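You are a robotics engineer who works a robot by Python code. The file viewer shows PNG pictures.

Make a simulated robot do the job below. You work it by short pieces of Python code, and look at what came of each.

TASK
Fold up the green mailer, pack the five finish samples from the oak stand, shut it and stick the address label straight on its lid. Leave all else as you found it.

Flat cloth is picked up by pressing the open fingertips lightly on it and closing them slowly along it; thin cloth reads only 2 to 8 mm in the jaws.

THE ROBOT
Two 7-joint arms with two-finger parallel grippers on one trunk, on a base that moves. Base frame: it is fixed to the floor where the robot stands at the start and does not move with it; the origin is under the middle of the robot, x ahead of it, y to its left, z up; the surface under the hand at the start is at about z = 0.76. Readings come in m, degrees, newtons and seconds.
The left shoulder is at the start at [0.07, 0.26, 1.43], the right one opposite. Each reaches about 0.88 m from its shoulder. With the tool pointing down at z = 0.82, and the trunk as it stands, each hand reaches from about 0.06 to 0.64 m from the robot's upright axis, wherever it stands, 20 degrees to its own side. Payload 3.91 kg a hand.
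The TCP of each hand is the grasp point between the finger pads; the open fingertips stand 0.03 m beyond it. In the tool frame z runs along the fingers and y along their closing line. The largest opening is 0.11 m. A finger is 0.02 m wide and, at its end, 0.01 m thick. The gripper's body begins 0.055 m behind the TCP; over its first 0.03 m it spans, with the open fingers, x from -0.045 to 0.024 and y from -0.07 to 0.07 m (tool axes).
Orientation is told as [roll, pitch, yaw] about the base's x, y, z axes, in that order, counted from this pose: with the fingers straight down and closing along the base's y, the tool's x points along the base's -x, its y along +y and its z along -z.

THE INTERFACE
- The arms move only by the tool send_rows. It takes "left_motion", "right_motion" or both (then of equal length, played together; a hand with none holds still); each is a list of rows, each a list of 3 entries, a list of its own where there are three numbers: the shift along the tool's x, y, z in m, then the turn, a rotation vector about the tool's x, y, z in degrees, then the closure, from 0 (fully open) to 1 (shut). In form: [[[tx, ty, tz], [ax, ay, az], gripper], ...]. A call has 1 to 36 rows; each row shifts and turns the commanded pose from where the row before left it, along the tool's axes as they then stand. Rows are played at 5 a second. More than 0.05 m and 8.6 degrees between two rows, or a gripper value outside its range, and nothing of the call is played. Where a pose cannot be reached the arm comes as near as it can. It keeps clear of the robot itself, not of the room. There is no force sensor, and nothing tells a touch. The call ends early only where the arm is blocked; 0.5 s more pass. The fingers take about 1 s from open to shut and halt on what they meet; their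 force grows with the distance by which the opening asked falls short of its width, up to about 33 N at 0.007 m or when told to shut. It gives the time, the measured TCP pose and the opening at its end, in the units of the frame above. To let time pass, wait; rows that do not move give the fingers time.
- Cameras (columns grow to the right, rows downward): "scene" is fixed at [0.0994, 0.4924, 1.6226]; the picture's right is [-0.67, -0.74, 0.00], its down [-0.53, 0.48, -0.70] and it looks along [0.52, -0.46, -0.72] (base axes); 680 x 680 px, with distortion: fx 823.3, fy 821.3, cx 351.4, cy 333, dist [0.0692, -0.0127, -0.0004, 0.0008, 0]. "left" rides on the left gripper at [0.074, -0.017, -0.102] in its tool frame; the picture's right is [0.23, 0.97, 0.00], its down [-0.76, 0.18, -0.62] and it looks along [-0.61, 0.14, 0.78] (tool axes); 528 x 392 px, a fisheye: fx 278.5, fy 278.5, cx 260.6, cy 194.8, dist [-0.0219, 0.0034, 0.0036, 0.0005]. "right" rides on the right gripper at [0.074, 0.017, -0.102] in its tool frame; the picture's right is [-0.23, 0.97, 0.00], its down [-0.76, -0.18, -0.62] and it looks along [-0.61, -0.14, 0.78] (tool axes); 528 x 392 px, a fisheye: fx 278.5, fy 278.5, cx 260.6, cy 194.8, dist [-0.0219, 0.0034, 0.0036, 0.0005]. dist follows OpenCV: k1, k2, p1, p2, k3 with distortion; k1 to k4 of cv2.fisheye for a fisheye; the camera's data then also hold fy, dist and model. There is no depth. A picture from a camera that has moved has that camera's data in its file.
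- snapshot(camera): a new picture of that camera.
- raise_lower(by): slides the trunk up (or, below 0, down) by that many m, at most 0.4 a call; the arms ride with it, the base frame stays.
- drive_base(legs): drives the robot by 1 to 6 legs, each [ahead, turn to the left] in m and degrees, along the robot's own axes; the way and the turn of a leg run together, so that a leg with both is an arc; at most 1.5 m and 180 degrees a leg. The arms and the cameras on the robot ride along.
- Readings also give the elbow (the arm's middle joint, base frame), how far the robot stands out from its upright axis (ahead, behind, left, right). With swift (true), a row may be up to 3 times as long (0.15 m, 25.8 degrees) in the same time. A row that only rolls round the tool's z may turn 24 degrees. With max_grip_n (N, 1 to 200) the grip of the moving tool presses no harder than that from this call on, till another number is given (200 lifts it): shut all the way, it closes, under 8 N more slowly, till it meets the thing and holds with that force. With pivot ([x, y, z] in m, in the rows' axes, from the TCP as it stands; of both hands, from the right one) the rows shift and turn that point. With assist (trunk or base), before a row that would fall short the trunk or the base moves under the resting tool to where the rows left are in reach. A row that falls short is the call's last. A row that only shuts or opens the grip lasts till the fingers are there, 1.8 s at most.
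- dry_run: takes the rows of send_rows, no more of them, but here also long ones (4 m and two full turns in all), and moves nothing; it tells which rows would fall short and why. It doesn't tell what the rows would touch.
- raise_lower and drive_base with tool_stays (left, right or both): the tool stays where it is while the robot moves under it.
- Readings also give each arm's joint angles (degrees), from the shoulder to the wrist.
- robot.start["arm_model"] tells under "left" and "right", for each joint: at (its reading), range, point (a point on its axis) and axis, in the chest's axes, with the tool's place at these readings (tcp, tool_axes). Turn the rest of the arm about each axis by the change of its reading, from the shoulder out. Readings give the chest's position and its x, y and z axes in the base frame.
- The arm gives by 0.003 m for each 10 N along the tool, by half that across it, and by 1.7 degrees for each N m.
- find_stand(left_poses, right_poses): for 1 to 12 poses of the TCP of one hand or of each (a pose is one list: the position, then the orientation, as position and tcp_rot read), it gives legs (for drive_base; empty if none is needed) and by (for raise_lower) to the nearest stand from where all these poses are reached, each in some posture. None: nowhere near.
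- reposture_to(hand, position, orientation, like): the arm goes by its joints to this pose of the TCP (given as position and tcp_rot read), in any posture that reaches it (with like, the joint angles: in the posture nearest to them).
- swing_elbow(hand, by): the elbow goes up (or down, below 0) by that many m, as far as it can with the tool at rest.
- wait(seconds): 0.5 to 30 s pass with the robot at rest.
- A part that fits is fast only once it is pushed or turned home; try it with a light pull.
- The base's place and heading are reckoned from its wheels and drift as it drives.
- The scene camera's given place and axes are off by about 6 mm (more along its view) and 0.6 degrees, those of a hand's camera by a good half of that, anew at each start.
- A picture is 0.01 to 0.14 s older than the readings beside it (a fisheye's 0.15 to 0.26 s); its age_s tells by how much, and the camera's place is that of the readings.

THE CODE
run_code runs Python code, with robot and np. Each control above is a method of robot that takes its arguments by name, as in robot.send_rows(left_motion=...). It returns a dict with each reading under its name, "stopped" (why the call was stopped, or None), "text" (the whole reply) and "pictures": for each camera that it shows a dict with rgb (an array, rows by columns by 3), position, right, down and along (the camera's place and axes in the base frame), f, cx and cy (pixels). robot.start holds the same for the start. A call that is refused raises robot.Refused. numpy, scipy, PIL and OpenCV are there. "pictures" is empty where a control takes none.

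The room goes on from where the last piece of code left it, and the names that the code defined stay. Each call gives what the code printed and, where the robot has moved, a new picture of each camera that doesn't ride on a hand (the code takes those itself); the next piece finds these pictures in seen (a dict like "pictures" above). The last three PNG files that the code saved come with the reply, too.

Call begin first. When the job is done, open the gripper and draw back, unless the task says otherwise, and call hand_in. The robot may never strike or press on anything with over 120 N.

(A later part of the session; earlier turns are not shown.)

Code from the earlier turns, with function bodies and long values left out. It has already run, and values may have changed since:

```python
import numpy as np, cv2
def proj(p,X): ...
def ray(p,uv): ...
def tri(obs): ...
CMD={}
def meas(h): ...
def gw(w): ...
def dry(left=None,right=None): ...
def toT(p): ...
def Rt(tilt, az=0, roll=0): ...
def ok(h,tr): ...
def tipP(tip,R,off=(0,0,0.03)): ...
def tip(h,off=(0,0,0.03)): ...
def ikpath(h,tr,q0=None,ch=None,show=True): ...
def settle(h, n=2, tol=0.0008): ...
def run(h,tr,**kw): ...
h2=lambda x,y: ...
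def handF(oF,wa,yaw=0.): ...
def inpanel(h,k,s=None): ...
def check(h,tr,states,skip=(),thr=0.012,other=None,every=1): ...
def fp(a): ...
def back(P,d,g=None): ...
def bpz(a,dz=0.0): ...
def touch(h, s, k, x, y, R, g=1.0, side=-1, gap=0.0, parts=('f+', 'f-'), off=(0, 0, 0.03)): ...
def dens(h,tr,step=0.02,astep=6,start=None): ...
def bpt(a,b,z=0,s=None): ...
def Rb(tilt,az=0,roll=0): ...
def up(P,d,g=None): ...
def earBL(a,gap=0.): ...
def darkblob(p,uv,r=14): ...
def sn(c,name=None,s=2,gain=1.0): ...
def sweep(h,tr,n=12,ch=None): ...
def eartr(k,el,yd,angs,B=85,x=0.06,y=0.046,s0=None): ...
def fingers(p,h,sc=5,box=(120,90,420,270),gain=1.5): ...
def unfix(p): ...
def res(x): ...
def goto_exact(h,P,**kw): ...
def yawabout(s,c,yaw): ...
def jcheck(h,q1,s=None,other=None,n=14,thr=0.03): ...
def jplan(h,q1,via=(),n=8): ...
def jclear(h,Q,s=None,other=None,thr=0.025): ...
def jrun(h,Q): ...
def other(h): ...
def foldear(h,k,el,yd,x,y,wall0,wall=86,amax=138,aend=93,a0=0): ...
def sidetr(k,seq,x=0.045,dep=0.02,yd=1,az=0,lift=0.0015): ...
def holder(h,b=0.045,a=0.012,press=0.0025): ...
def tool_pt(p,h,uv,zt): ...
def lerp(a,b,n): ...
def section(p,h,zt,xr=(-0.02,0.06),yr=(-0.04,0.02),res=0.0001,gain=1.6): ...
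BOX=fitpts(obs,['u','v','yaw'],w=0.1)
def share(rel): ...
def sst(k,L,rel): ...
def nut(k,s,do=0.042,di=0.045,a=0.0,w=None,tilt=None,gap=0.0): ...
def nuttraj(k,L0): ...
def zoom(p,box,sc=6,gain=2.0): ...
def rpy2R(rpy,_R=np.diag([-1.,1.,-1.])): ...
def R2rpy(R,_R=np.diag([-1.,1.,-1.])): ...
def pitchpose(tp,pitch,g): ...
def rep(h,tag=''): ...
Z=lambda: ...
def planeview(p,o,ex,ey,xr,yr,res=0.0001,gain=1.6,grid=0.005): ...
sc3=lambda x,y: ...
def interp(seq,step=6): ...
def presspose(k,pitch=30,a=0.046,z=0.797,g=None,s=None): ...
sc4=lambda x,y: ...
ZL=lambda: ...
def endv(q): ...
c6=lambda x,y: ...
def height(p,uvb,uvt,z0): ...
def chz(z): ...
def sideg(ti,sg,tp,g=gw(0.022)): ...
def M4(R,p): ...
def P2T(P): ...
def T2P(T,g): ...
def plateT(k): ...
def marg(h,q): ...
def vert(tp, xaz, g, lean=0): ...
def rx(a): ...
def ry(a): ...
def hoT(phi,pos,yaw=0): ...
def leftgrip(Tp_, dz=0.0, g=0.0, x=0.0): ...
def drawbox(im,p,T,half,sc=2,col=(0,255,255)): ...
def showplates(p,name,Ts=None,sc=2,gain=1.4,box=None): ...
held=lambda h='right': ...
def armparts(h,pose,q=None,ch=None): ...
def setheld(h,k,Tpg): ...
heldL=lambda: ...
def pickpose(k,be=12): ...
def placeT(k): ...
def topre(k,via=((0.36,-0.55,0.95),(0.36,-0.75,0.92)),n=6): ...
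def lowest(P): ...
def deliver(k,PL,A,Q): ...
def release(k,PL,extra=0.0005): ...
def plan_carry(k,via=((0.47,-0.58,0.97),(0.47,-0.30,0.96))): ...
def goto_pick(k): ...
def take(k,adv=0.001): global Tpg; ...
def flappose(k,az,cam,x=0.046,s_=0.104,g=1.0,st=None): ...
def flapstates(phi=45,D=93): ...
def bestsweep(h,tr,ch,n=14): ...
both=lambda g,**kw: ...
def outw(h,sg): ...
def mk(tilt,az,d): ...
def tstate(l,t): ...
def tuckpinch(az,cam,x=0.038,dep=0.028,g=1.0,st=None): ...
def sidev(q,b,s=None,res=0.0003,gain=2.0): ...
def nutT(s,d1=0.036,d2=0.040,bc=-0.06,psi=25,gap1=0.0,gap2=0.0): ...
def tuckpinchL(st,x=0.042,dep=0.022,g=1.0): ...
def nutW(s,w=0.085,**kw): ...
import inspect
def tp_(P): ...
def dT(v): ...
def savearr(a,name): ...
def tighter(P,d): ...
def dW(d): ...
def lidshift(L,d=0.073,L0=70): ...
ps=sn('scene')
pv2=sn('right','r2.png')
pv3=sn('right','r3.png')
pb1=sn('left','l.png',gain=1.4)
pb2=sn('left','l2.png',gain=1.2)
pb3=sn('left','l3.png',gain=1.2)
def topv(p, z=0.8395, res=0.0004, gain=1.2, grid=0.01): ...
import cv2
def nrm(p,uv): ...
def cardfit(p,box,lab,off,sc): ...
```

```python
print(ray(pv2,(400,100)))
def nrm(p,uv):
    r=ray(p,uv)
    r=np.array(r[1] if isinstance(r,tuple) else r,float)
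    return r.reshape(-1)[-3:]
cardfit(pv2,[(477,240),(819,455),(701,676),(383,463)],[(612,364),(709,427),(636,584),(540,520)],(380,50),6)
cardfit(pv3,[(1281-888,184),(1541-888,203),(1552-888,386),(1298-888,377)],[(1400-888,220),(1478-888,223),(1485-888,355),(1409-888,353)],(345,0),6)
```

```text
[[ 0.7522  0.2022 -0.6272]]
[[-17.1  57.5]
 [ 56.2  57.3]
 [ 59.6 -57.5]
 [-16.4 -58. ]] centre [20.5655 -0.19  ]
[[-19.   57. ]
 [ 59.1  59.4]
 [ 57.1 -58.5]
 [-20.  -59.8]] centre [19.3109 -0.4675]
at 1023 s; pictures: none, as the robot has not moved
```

```python
BOX['u']=0.502; BOX['v']=-0.110; BOX['yaw']=2.4
Rl4=Rt(52,-85,0)
L4=[tipP([0.52,-0.05,0.93],Rl4),Rl4,0.0]
t=dens('left',[L4]); print(ok('left',t)); run('left',t)
def placepose(h=0.0,yaw=2.4,cu=0.5028,cv=-0.130,pitch=9.5,zf=0.8403,g=1.0,beyond=0.0975,latoff=0.0):
    d=np.array([np.cos(np.radians(yaw)),np.sin(np.radians(yaw)),0]); l=np.array([-d[1],d[0],0])
    far=np.array([cu,cv,zf+h])+0.0573*d
    zt=d*np.cos(np.radians(pitch))-np.array([0,0,np.sin(np.radians(pitch))])
    R=Rt(90-pitch,yaw,90)
    return [tipP(far-beyond*zt-latoff*l,R),R,g]
HP=placepose(0.03)
Rm=Rt(85,8,90); mid=[tipP([0.48,-0.35,0.915],Rm),Rm,1.0]
t=dens('right',[mid,placepose(0.055),HP],step=0.025,astep=4)
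Q=ikpath('right',t+[placepose(0.0)])
print(ok('right',t)); check('right',t+[placepose(0.0)],[BOX]*(len(t)+1),thr=0.03,other=other('right'))
print(dry(right=t+[placepose(0.0)]))
```

```text
True
left meas [ 0.5185 -0.0259  0.9477] err [ 0.0006  0.0006 -0.0008] ang 0.2 w 0.1078 q [73.3, 41.5, -110.3, 97.1, -16.2, 12.3, -122.3] elb [0.3704 0.3399 1.2373]
0 True [ -6.  48. -37.  90.  27.  18. -45.] [ 0.07 -0.68  1.07]
3 True [ -8.  43. -39. 101.  31.   6. -55.] [ 0.05 -0.65  1.04]
6 True [-10.  34. -43. 107.  36.  -3. -68.] [ 0.04 -0.6   1.01]
9 True [-10.  23. -46. 109.  41.  -7. -81.] [ 0.03 -0.54  0.98]
12 True [-10.  12. -50. 107.  45.  -8. -91.] [ 0.03 -0.46  0.96]
15 True [-10.   0. -53. 100.  49.  -6. -98.] [ 0.03 -0.38  0.96]
18 True [ -9.  -7. -54.  92.  52.  -2. -99.] [ 0.03 -0.33  0.97]
20 True [ -8.  -8. -53.  82.  50.   4. -92.] [ 0.04 -0.33  0.97]
True
check right 21 {('f+', 'F'): (7, 20), ('f+', 'lid'): (3, 20), ('f+', 'tuck'): (6, 20), ('f-', 'F'): (22, 20), ('f-', 'lid'): (13, 20), ('f-', 'tuck'): (21, 20)}
DRY 21 ['every row is in reach']
{'stopped': None, 'text': 'every row is in reach', 'every row is in reach': '', 'pictures': {}}
at 1024 s; pictures: scene
```

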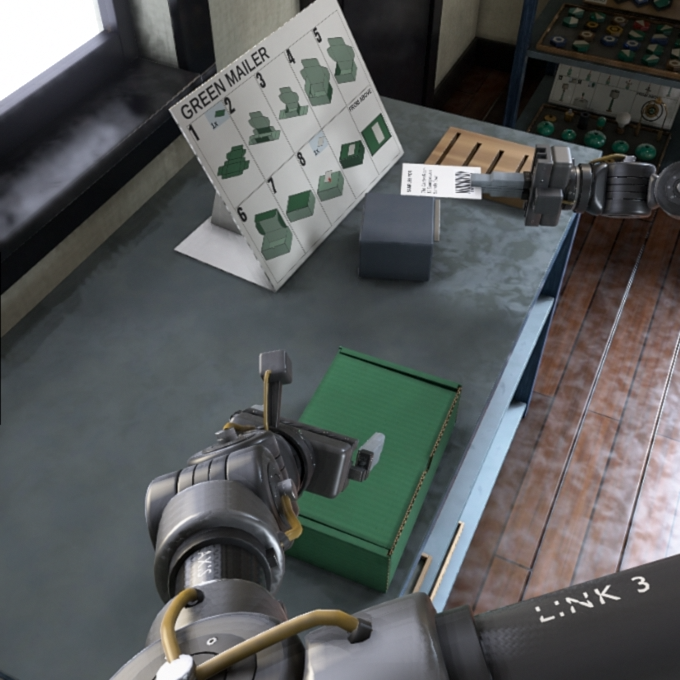

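```python
run('right',t)
settle('right')
pl=sn('left','l.png',gain=1.0); pr=sn('right','r.png',gain=1.4)
rep('right')
```

```text
right meas [ 0.4331 -0.1324  0.8929] err [-0.0013  0.0004  0.0016] ang 0.2 w 0.0 q [-7.1, -6.0, -57.5, 88.3, 54.5, -1.7, -94.8] elb [ 0.048  -0.3407  0.9676]
right left over [ 0.7  0.3 -2.1]
 [ 0.4646 -0.1311  0.8842] [-0.3  0.9  0.5] ang 0.5 0.0
at 1030 s; pictures: scene, l.png, r.png
```

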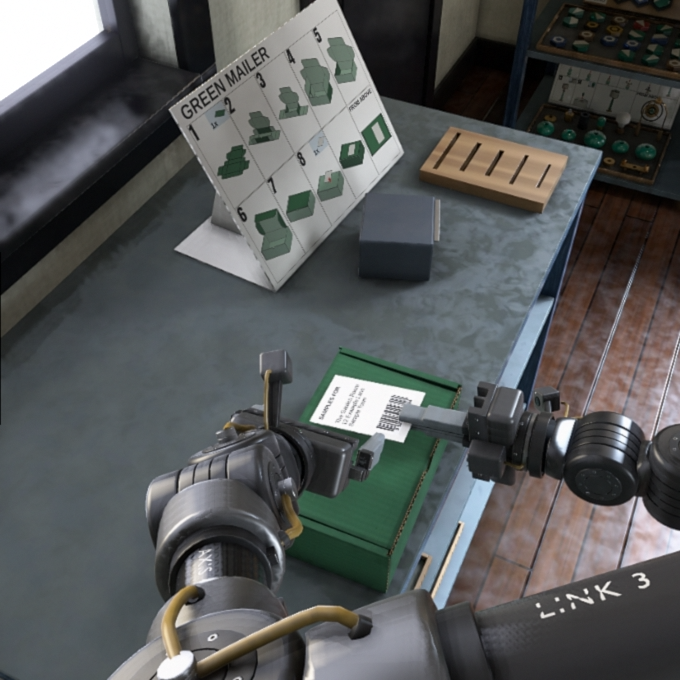

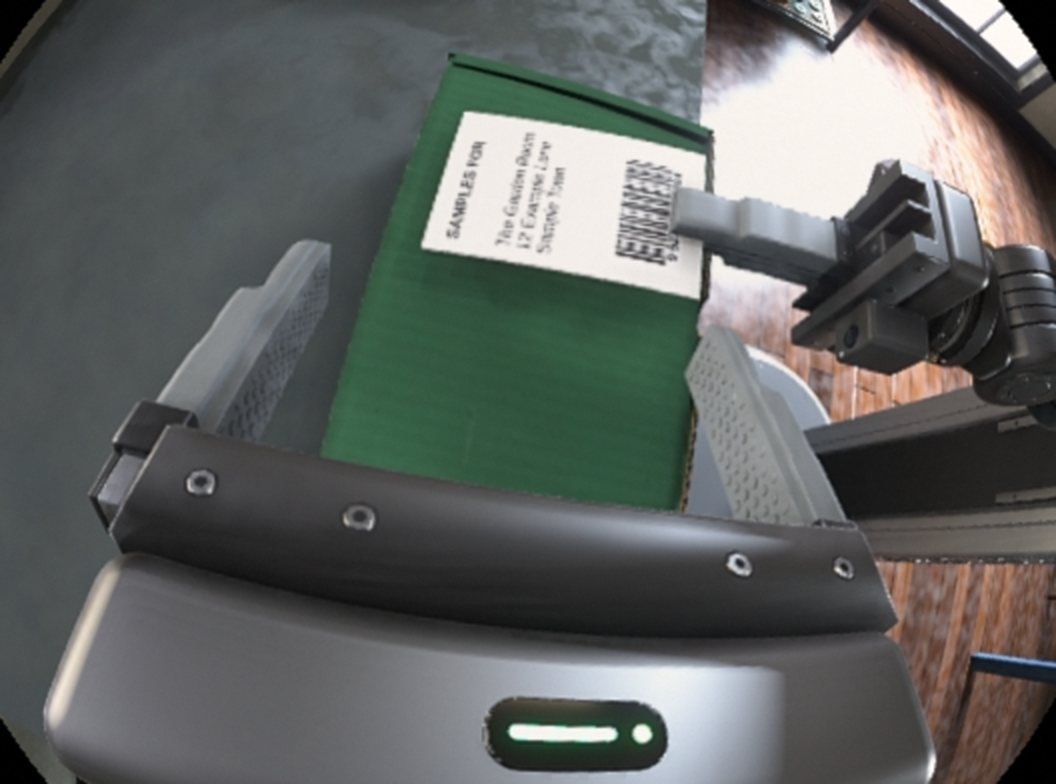

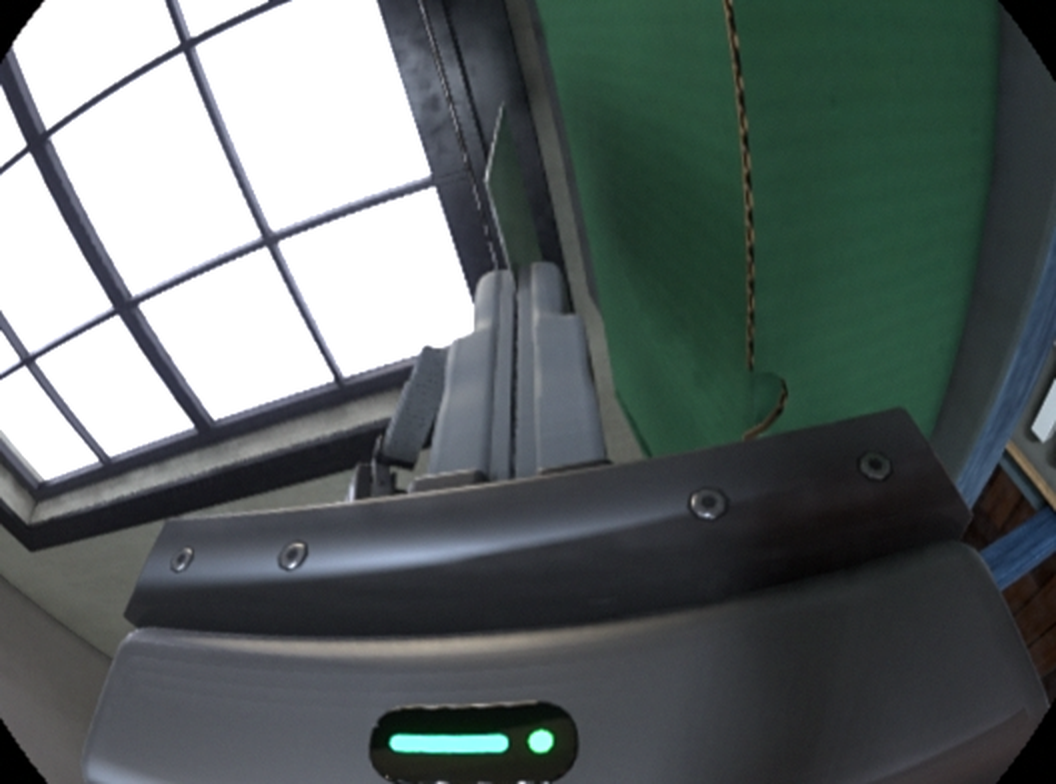

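```python
from scipy import ndimage as ndi
def rect(p,o,ex,ey,xr,yr,res=0.0002):
    return planeview(p,np.array(o),np.array(ex,float),np.array(ey,float),xr,yr,res=res,gain=1.0,grid=10.0).astype(float)
def edgefit(img,xr,yr,res,axis,pos,rng,win,chan,sign):
    # axis 'x': edge near x=pos for y in rng ; 'y': edge near y=pos for x in rng
    S=chan(img); S=ndi.gaussian_filter(S,2)
    X=lambda x:(x-xr[0])/res; Y=lambda y:(yr[1]-y)/res
    out=[]
    for t in np.linspace(rng[0],rng[1],40):
        s=np.arange(pos-win,pos+win,res/2)
        v=ndi.map_coordinates(S,[np.full_like(s,Y(t)),X(s)] if axis=='x' else [Y(s),np.full_like(s,X(t))],order=1)
        g=np.gradient(v)*sign; w=np.clip(g-0.5*g.max(),0,None)
        i=np.argmax(g); m=np.abs(s-s[i])<0.002
        if w[m].sum()>0: out.append((t,(w*s)[m].sum()/w[m].sum()))
    o=np.array(out); c=np.polyfit(o[:,0],o[:,1],1)
    for _ in range(2):
        r=o[:,1]-np.polyval(c,o[:,0]); k=np.abs(r)<max(2*r.std(),1e-4); o=o[k]; c=np.polyfit(o[:,0],o[:,1],1)
    ang=np.degrees(np.arctan(c[0]))*(-1 if axis=='x' else 1)
    return round(c[1]*1000,1),round(ang,2),round((o[:,1]-np.polyval(c,o[:,0])).std()*1000,2)
white=lambda im: im[...,0]+im[...,2]
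green=lambda im: im[...,1]-0.5*(im[...,0]+im[...,2])
def boxaxes(yaw=2.4):
    d=np.array([np.cos(np.radians(yaw)),np.sin(np.radians(yaw)),0]); r=np.array([d[1],-d[0],0]); return d,r
def labelplane():
    p,R=meas('right'); o=toT(p); n=dT(R[:,1]); return o,n
def measure_label(p,flat=None,ex_near=True):
    d,r=boxaxes(); c=np.array([0.502,-0.110,0.8395])
    if flat is None:
        o,n=labelplane()
    else:
        o,n=np.array([0.5,-0.11,flat]),np.array([0,0,1.0])
    lift=lambda v:v-np.array([0,0,(v@n)/n[2]])
    c2=c.copy(); c2[2]=o[2]-((c-o)[:2]@n[:2])/n[2]
    xr=(-0.04,0.08); yr=(-0.08,0.08)
    im=rect(p,c2,lift(r),lift(d),xr,yr)
    res=dict(left=edgefit(im,xr,yr,0.0002,'x',-0.018,(-0.03,0.045),0.012,white,1),right=edgefit(im,xr,yr,0.0002,'x',0.058,(-0.03,0.045),0.012,white,-1),far=edgefit(im,xr,yr,0.0002,'y',0.060,(-0.008,0.048),0.007,white,-1))
    return res,im
def measure_box(p,z=0.8395):
    d,r=boxaxes(); c=np.array([0.502,-0.110,z]); xr=(-0.14,0.14); yr=(-0.1,0.1)
    im=rect(p,c,r,d,xr,yr)
    return im,xr,yr
res,im=measure_label(pl); print(res)
imb,xr,yr=measure_box(pl)
print('back',edgefit(imb,xr,yr,0.0002,'y',0.082,(-0.08,0.10),0.008,green,-1))
print('right wall outer',edgefit(imb,xr,yr,0.0002,'x',0.126,(-0.06,0.07),0.006,green,-1))
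for nm,p,rg in (('pb1',pb1,(-0.02,0.10)),('pb2',pb2,(-0.11,0.03))):
    i2,_,_=measure_box(p); print(nm,'back',edgefit(i2,xr,yr,0.0002,'y',0.082,rg,0.008,green,-1),'front',edgefit(i2,xr,yr,0.0002,'y',-0.080,(-0.09,0.10),0.006,green,1))
i2,_,_=measure_box(ps); print('scene back',edgefit(i2,xr,yr,0.0002,'y',0.082,(-0.11,0.11),0.008,green,-1),'front',edgefit(i2,xr,yr,0.0002,'y',-0.078,(-0.11,0.11),0.005,green,1))
ps2=sn('scene'); print('scene label',measure_label(ps2)[0])
savearr(imb,'tv.png'); savearr(im,'lab.png')
```

```text
{'left': (np.float64(-19.0), np.float64(0.53), np.float64(0.07)), 'right': (np.float64(57.6), np.float64(0.3), np.float64(0.12)), 'far': (np.float64(57.0), np.float64(0.53), np.float64(0.11))}
back (np.float64(79.0), np.float64(0.18), np.float64(0.15))
right wall outer (np.float64(126.4), np.float64(0.07), np.float64(0.23))
pb1 back (np.float64(79.3), np.float64(-0.02), np.float64(0.11)) front (np.float64(-80.8), np.float64(0.66), np.float64(1.03))
pb2 back (np.float64(81.3), np.float64(0.42), np.float64(0.09)) front (np.float64(-77.1), np.float64(0.87), np.float64(0.73))
scene back (np.float64(82.9), np.float64(0.06), np.float64(0.14)) front (np.float64(-77.5), np.float64(0.35), np.float64(0.22))
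scene label {'left': (np.float64(-15.3), np.float64(1.9), np.float64(0.83)), 'right': (np.float64(60.8), np.float64(0.57), np.float64(0.1)), 'far': (np.float64(61.1), np.float64(0.47), np.float64(0.05))}
at 1030 s; pictures: tv.png, lab.png
```

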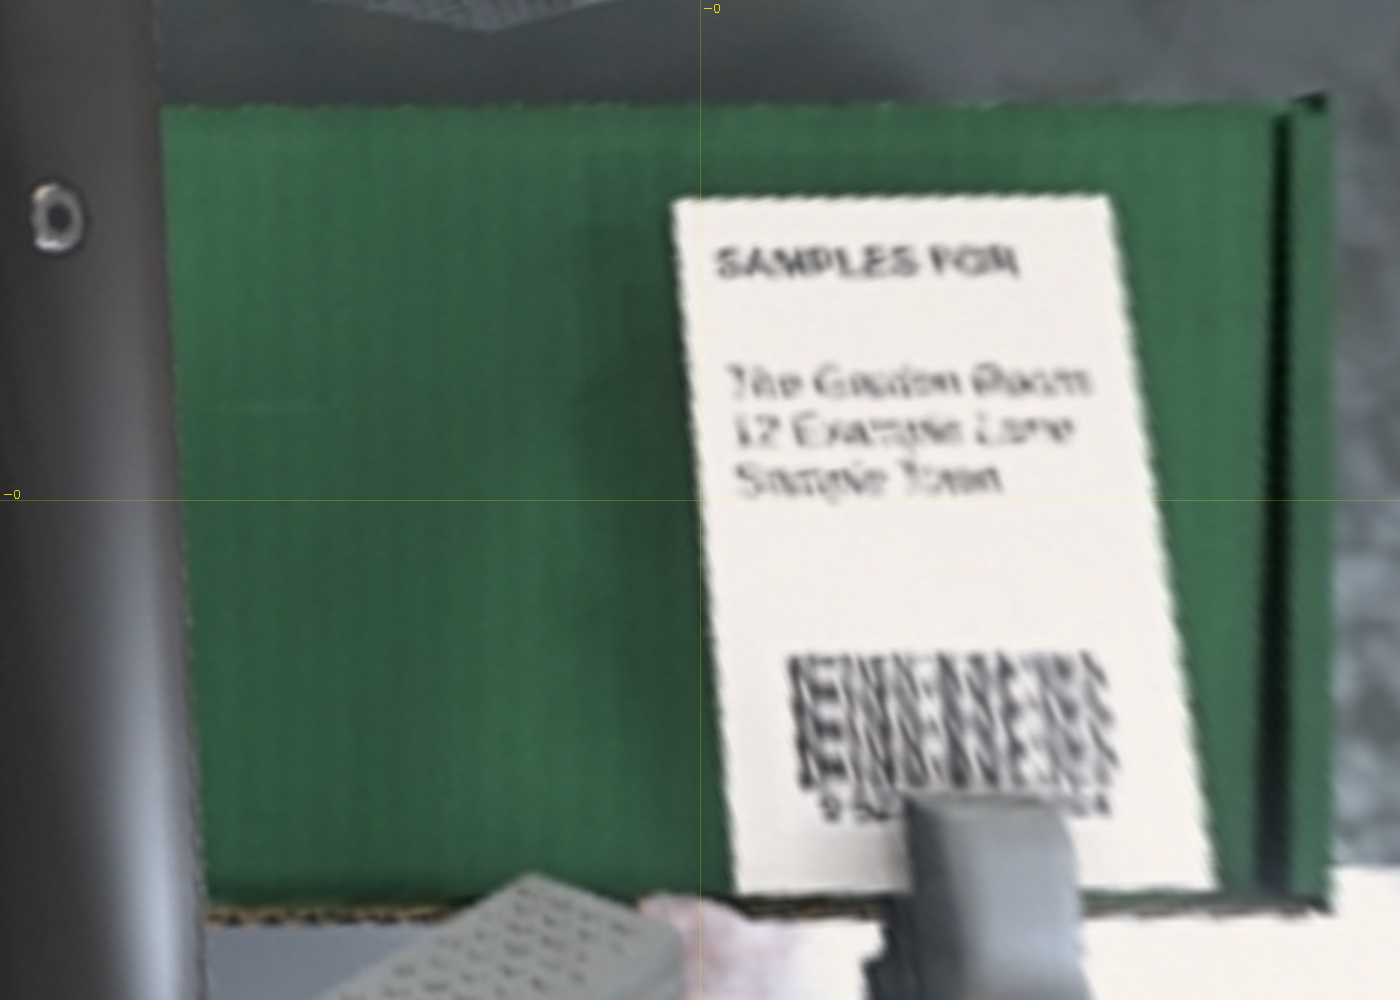

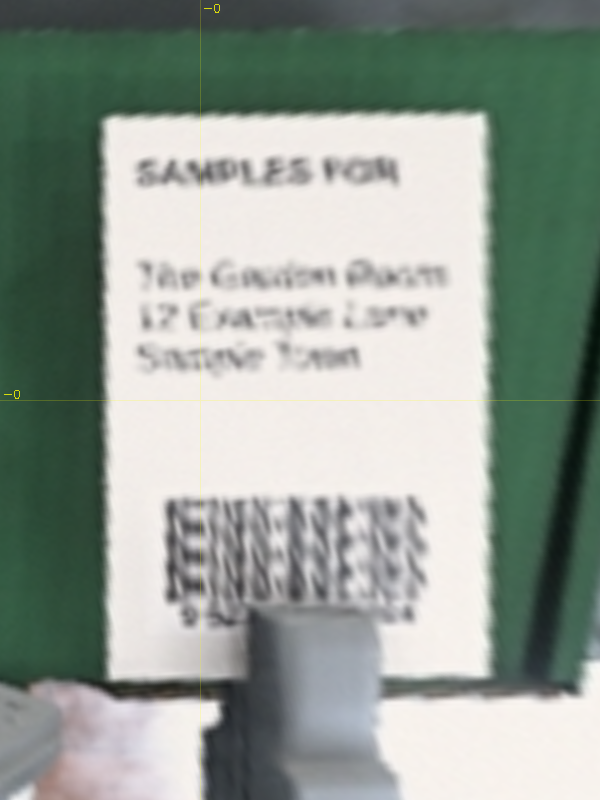

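```python
PK=dict(yaw=2.15,cu=0.5008,cv=-0.130)
run('right',dens('right',[placepose(0.02,**PK),placepose(0.005,**PK)],step=0.005))
rep('right')
pl=sn('left','l.png',gain=1.0); pr=sn('right','r.png',gain=1.6)
print(measure_label(pl)[0])
p_,R_=meas('right'); print('far edge',toT(p_+R_@np.array([0,0,0.1275])), 'roll',np.degrees(dT(R_[:,0])[2]),'pitch',np.degrees(np.arcsin(dT(R_[:,2])[2])))
d,r=boxaxes()
savearr(planeview(pr,np.array([0.502,-0.110,0.84])+0.058*r,d,np.array([0,0,1.0]),(-0.1,0.1),(-0.02,0.04),res=0.00015,gain=2,grid=0.01),'pv.png')
```

```text
right meas [ 0.4327 -0.132   0.8671] err [0.0003 0.0006 0.0008] ang 0.1 w 0.0 q [-6.9, -7.1, -56.3, 82.1, 53.9, 1.7, -90.8] elb [ 0.05   -0.3333  0.9678]
 [ 0.4623 -0.1308  0.8621] [0.3 0.6 0.8] ang 0.1 0.0
{'left': (np.float64(-19.0), np.float64(0.03), np.float64(0.1)), 'right': (np.float64(57.5), np.float64(-0.07), np.float64(0.12)), 'far': (np.float64(56.0), np.float64(0.03), np.float64(0.1))}
far edge [ 0.5584 -0.1271  0.8461] roll -0.09999994923043738 pitch -9.499985396606467
at 1031 s; pictures: scene, l.png, r.png, pv.png
```

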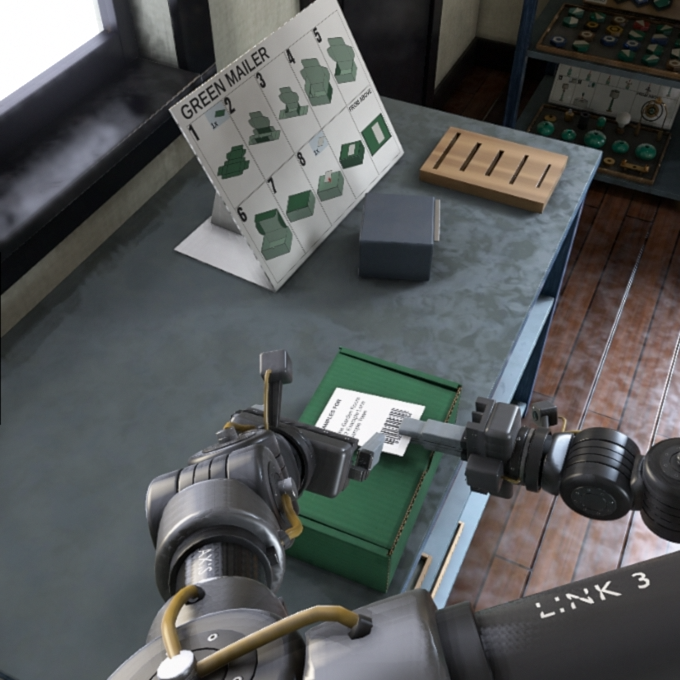

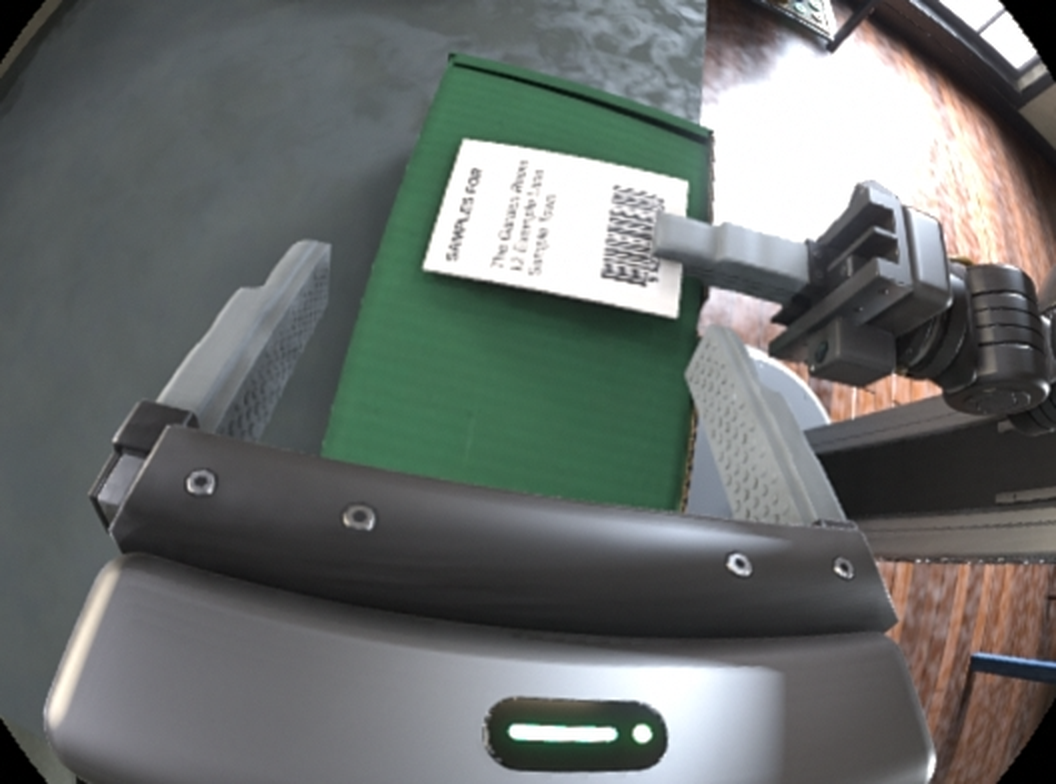

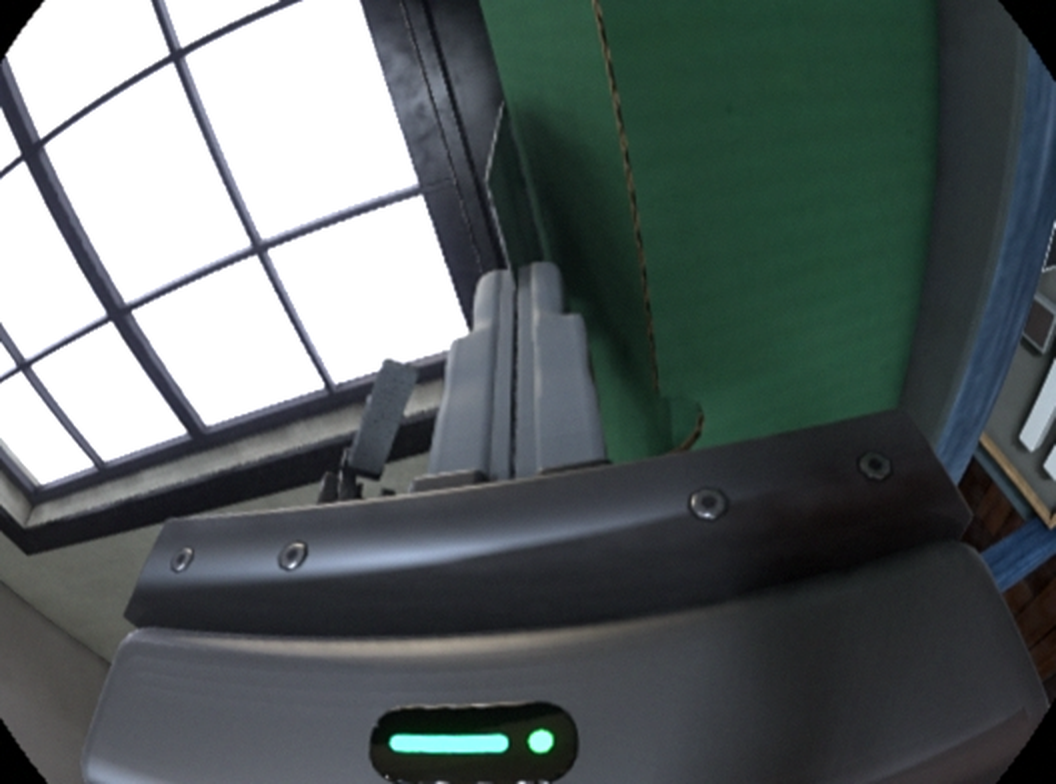

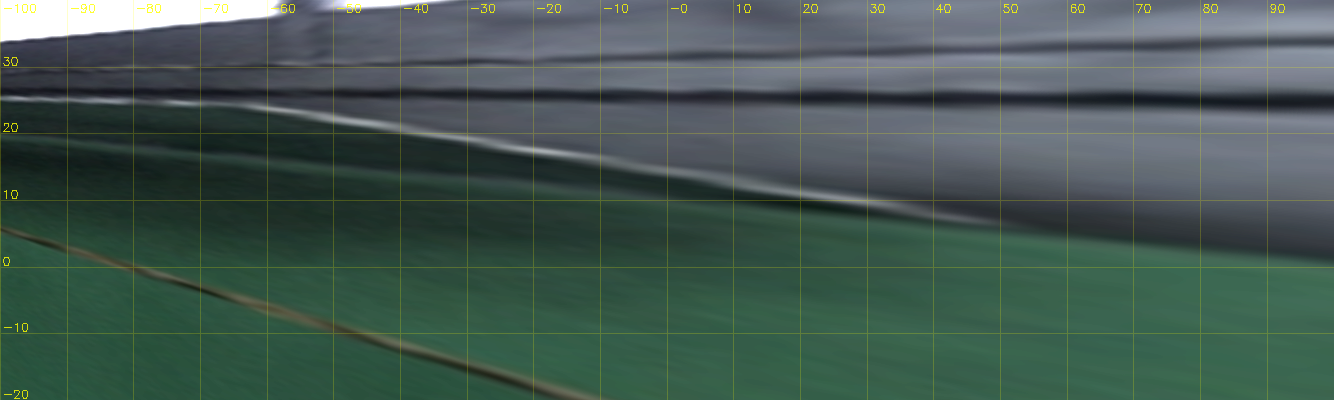

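```python
PK=dict(yaw=2.25,cu=0.5005,cv=-0.1303,pitch=9.0)
run('right',[placepose(h,**PK) for h in (0.004,0.0025,0.001,0.0,-0.0005,-0.0005)])
rep('right')
pl=sn('left','l.png',gain=1.0); pr=sn('right','r.png',gain=1.8)
print(measure_label(pl)[0])
p_,R_=meas('right'); print('far edge',toT(p_+R_@np.array([0,0,0.1275])), 'roll',np.degrees(dT(R_[:,0])[2]),'pitch',np.degrees(np.arcsin(dT(R_[:,2])[2])))
savearr(planeview(pr,np.array([0.502,-0.110,0.84])+0.058*r,d,np.array([0,0,1.0]),(-0.1,0.1),(-0.02,0.04),res=0.00015,gain=2.5,grid=0.01),'pv.png')
```

```text
right meas [ 0.4325 -0.1326  0.861 ] err [0.0005 0.0004 0.0013] ang 0.2 w 0.0 q [-6.8, -7.1, -56.2, 80.3, 53.8, 3.5, -89.6] elb [ 0.0471 -0.3367  0.9682]
 [ 0.4621 -0.1315  0.8564] [0.5 0.4 1.3] ang 0.2 0.0
{'left': (np.float64(-18.6), np.float64(-0.34), np.float64(0.11)), 'right': (np.float64(58.0), np.float64(-0.35), np.float64(0.13)), 'far': (np.float64(55.5), np.float64(0.02), np.float64(0.09))}
far edge [ 0.5584 -0.128   0.8415] roll 0.0 pitch -8.800000000000006
at 1033 s; pictures: scene, l.png, r.png, pv.png
```

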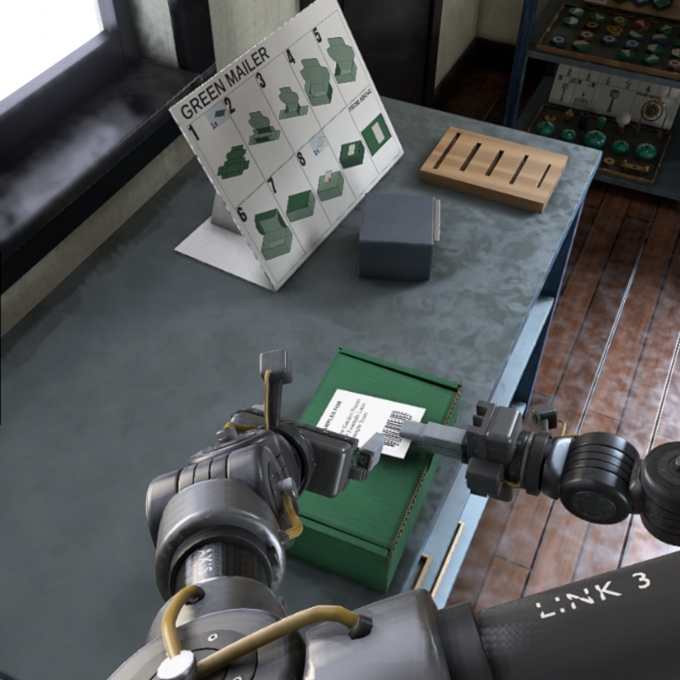

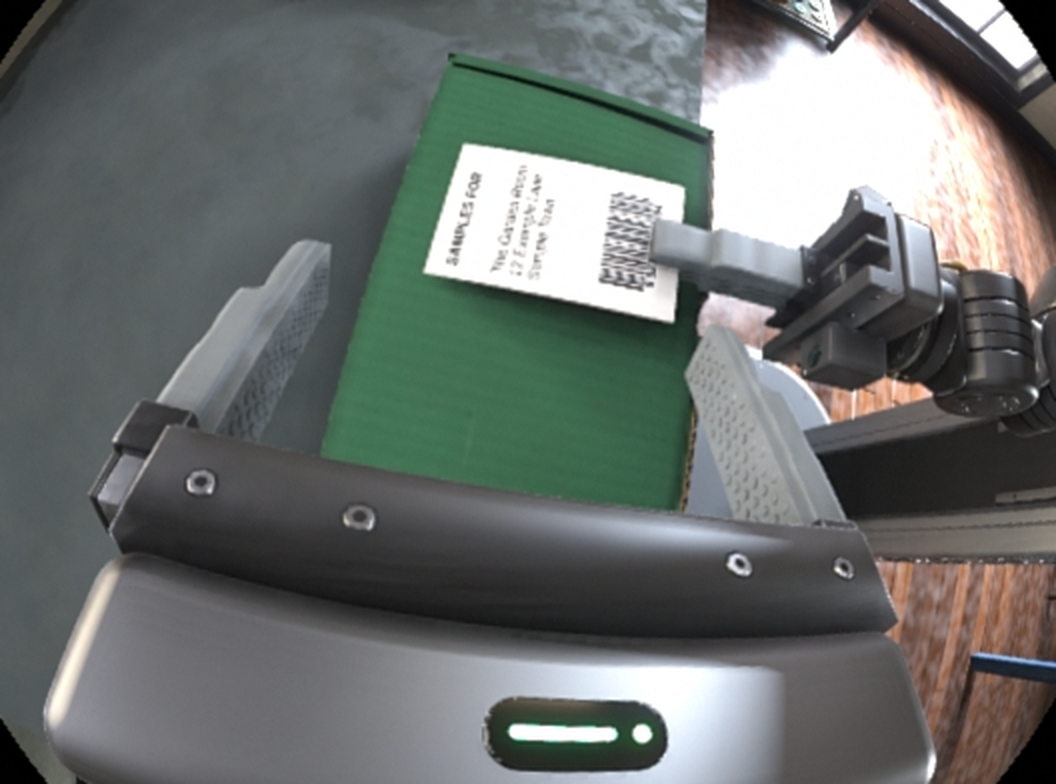

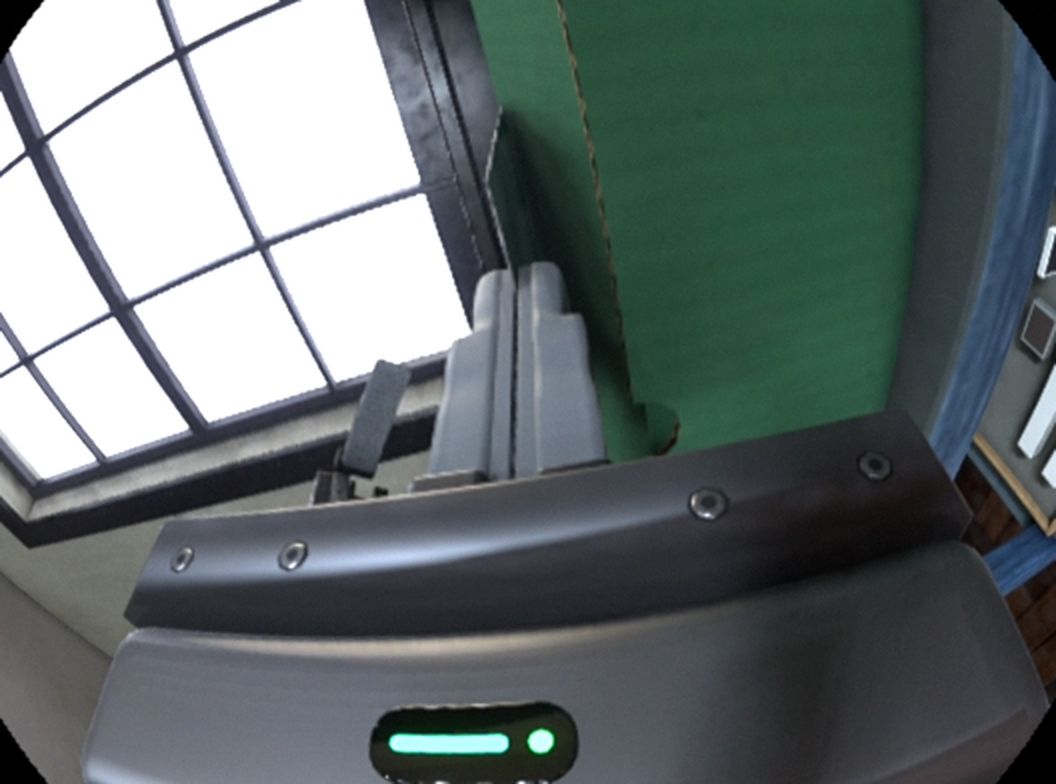

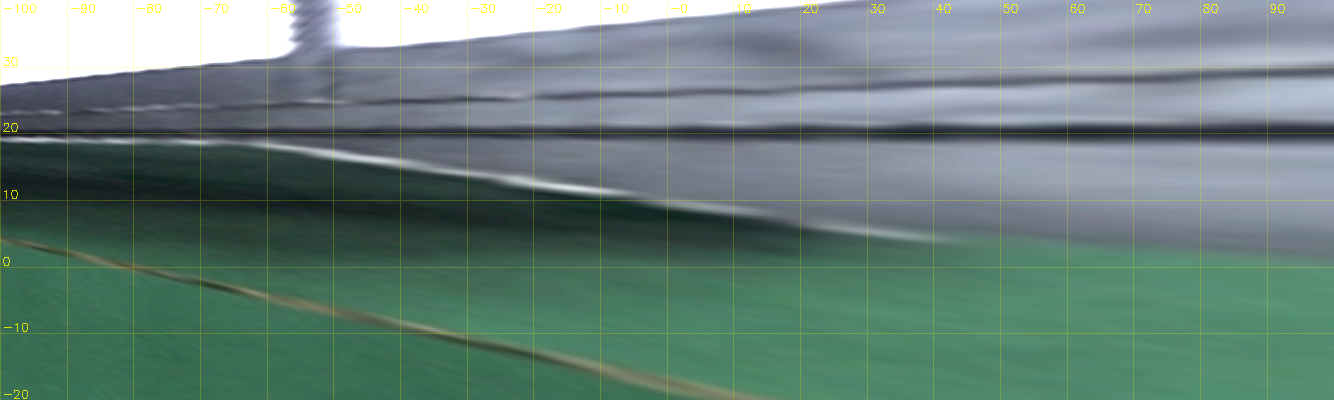

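```python
P0=placepose(0.0,**PK)
P0[2]=gw(0.006)
run('right',[P0,P0,P0,P0])
pl=sn('left'); pr=sn('right','r.png',gain=1.8)
print('open',measure_label(pl)[0])
ia=zoom(pl,(190,50,370,180),sc=5,gain=0.9)
run('right',[back(P0,0.002),back(P0,0.004),back(P0,0.004)])
pl=sn('left')
print('back 4',measure_label(pl)[0])
savearr(np.concatenate([ia,zoom(pl,(190,50,370,180),sc=5,gain=0.9)],1),'z.png')
```

```text
right meas [ 0.4325 -0.1324  0.8609] err [0.0006 0.0006 0.0007] ang 0.2 w 0.0058 q [-6.8, -7.2, -56.2, 80.3, 53.8, 3.5, -89.6] elb [ 0.0471 -0.3367  0.9682]
open {'left': (np.float64(-19.3), np.float64(-0.91), np.float64(0.09)), 'right': (np.float64(56.9), np.float64(-1.54), np.float64(0.13)), 'far': (np.float64(55.4), np.float64(-0.01), np.float64(0.1))}
right meas [ 0.4282 -0.135   0.8616] err [ 0.0002 -0.0019  0.0007] ang 0.2 w 0.0058 q [-7.3, -6.8, -56.4, 81.0, 54.0, 3.4, -89.9] elb [ 0.0479 -0.3358  0.9683]
back 4 {'left': (np.float64(-19.1), np.float64(-0.54), np.float64(0.1)), 'right': (np.float64(57.2), np.float64(-1.09), np.float64(0.13)), 'far': (np.float64(54.6), np.float64(0.1), np.float64(0.1))}
at 1035 s; pictures: scene, r.png, z.png
```

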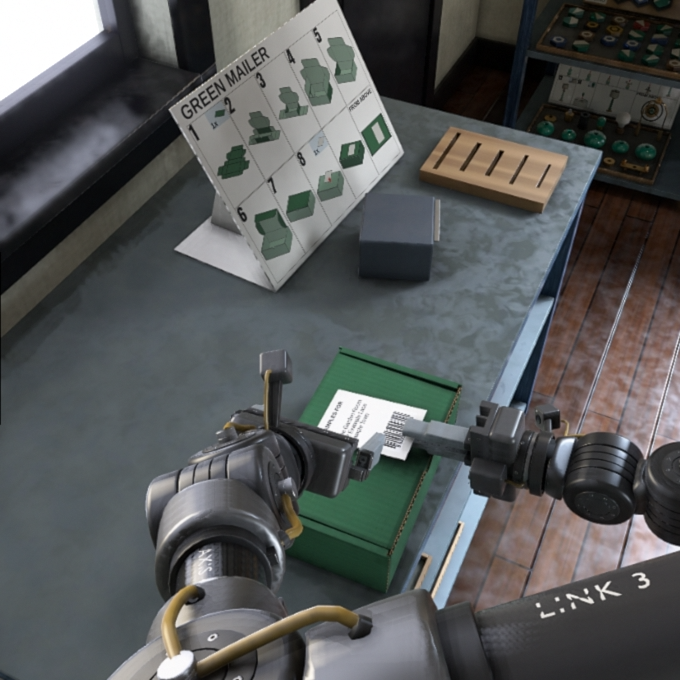

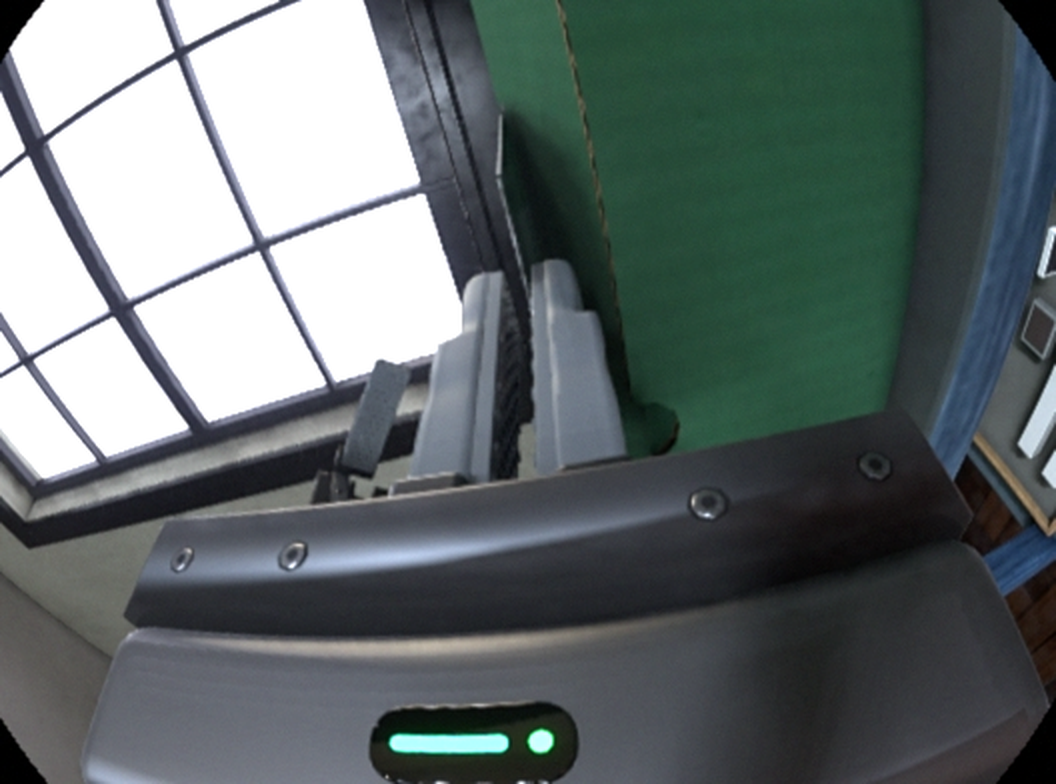

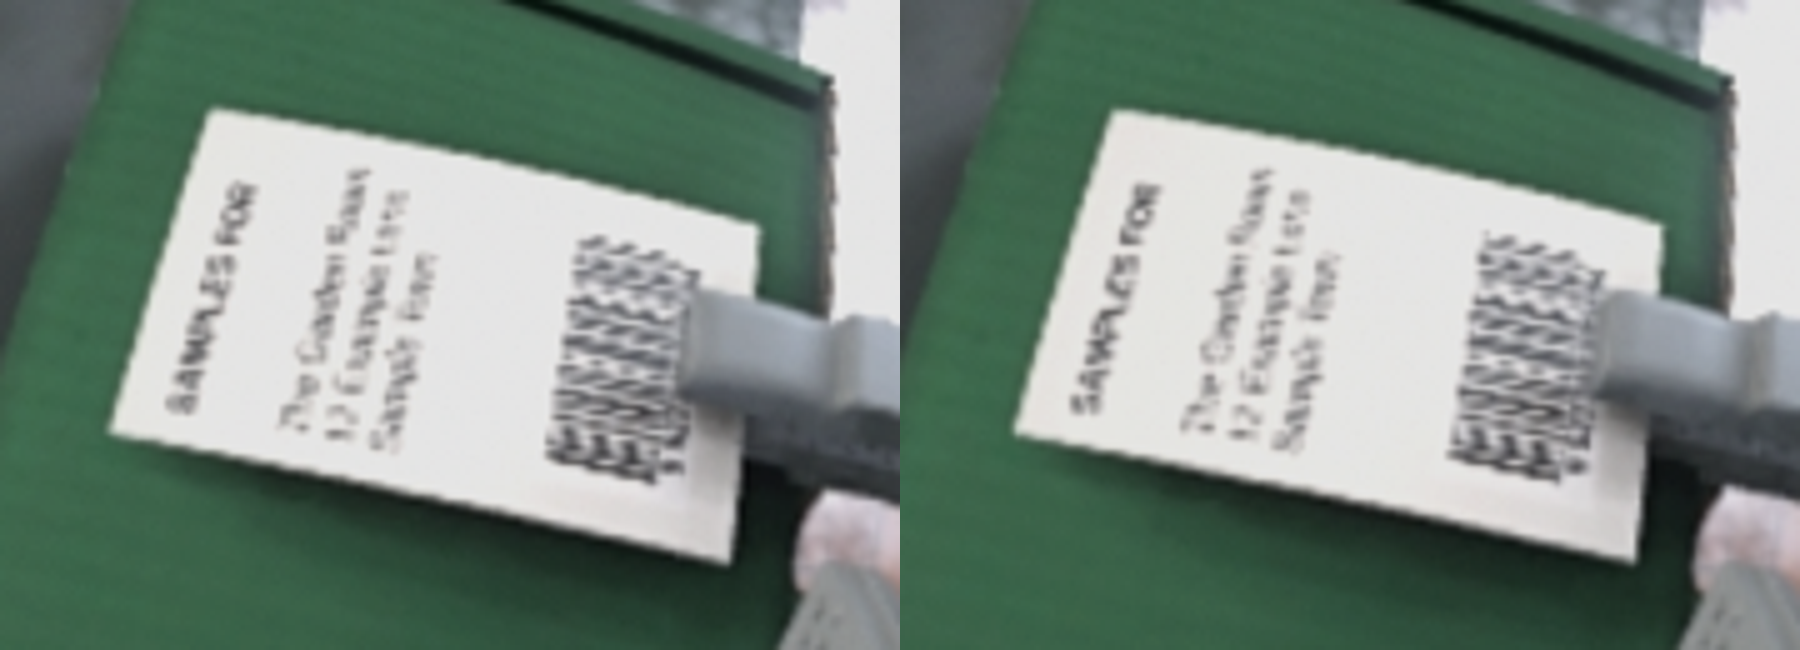

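```python
P1=[P0[0]+dW(-0.0012*r),P0[1],P0[2]]
run('right',[back(P1,0.0065),back(P1,0.009),back(P1,0.009)])
pl=sn('left')
print('back 9',measure_label(pl)[0])
savearr(zoom(pl,(190,50,370,180),sc=5,gain=0.9),'z.png')
```

```text
right meas [ 0.4238 -0.1322  0.8595] err [ 0.0008 -0.0001 -0.0022] ang 0.2 w 0.0058 q [-7.8, -6.8, -56.7, 81.2, 54.2, 3.9, -90.1] elb [ 0.0438 -0.3359  0.9652]
back 9 {'left': (np.float64(-18.3), np.float64(-1.03), np.float64(0.12)), 'right': (np.float64(58.6), np.float64(-1.63), np.float64(0.11)), 'far': (np.float64(53.2), np.float64(0.01), np.float64(0.03))}
at 1036 s; pictures: scene, z.png
```

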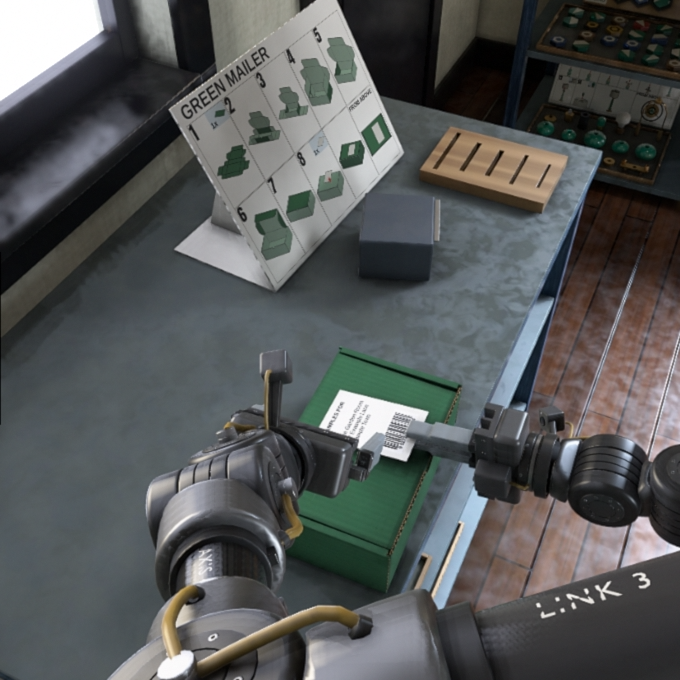

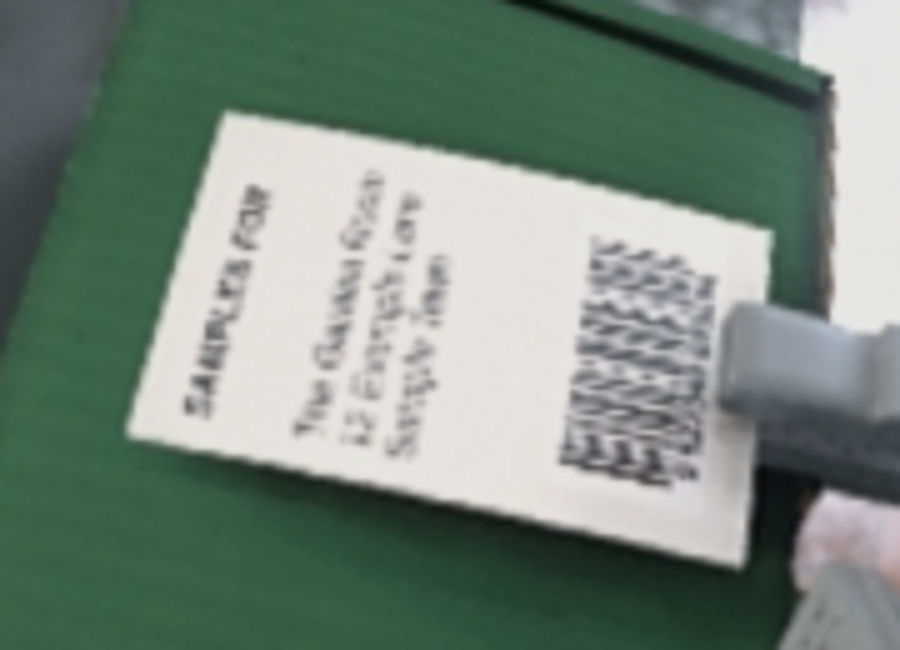

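```python
Pc=CMD['right']; Pc=[Pc[0].copy(),Pc[1].copy(),1.0]
run('right',[Pc]*5,max_grip_n=25)
run('right',[up(Pc,0.002),up(Pc,0.005),up(Pc,0.005)])
pl=sn('left')
res=measure_label(pl)[0]; print(res)
p_,R_=meas('right'); tt=tip('right'); print('tip',tt, 'along',(tt-np.array([0.502,-0.11,0]))@d,'right',(tt-np.array([0.502,-0.11,0]))@r, 'yaw',np.degrees(np.arctan2(*dT(R_[:,2])[[1,0]])))
savearr(zoom(pl,(190,50,370,180),sc=5,gain=0.9),'z.png')
```

```text
right meas [ 0.4239 -0.1336  0.8629] err [ 0.0009 -0.0015  0.0012] ang 0.2 w 0.0 q [-7.8, -6.8, -56.7, 81.4, 54.3, 3.8, -90.2] elb [ 0.0438 -0.3359  0.9652]
right meas [ 0.4225 -0.1328  0.8658] err [-0.0005 -0.0007 -0.0009] ang 0.2 w 0.0 q [-8.1, -6.7, -57.0, 82.4, 54.5, 3.3, -90.9] elb [ 0.0394 -0.3384  0.9682]
{'left': (np.float64(-19.6), np.float64(-0.17), np.float64(0.11)), 'right': (np.float64(56.9), np.float64(-0.24), np.float64(0.14)), 'far': (np.float64(64.4), np.float64(-1.99), np.float64(1.18))}
tip [ 0.4521 -0.1318  0.8612] along -0.05075827294392486 right 0.019641996628497947 yaw 2.0999999999999877
at 1042 s; pictures: scene, z.png
```

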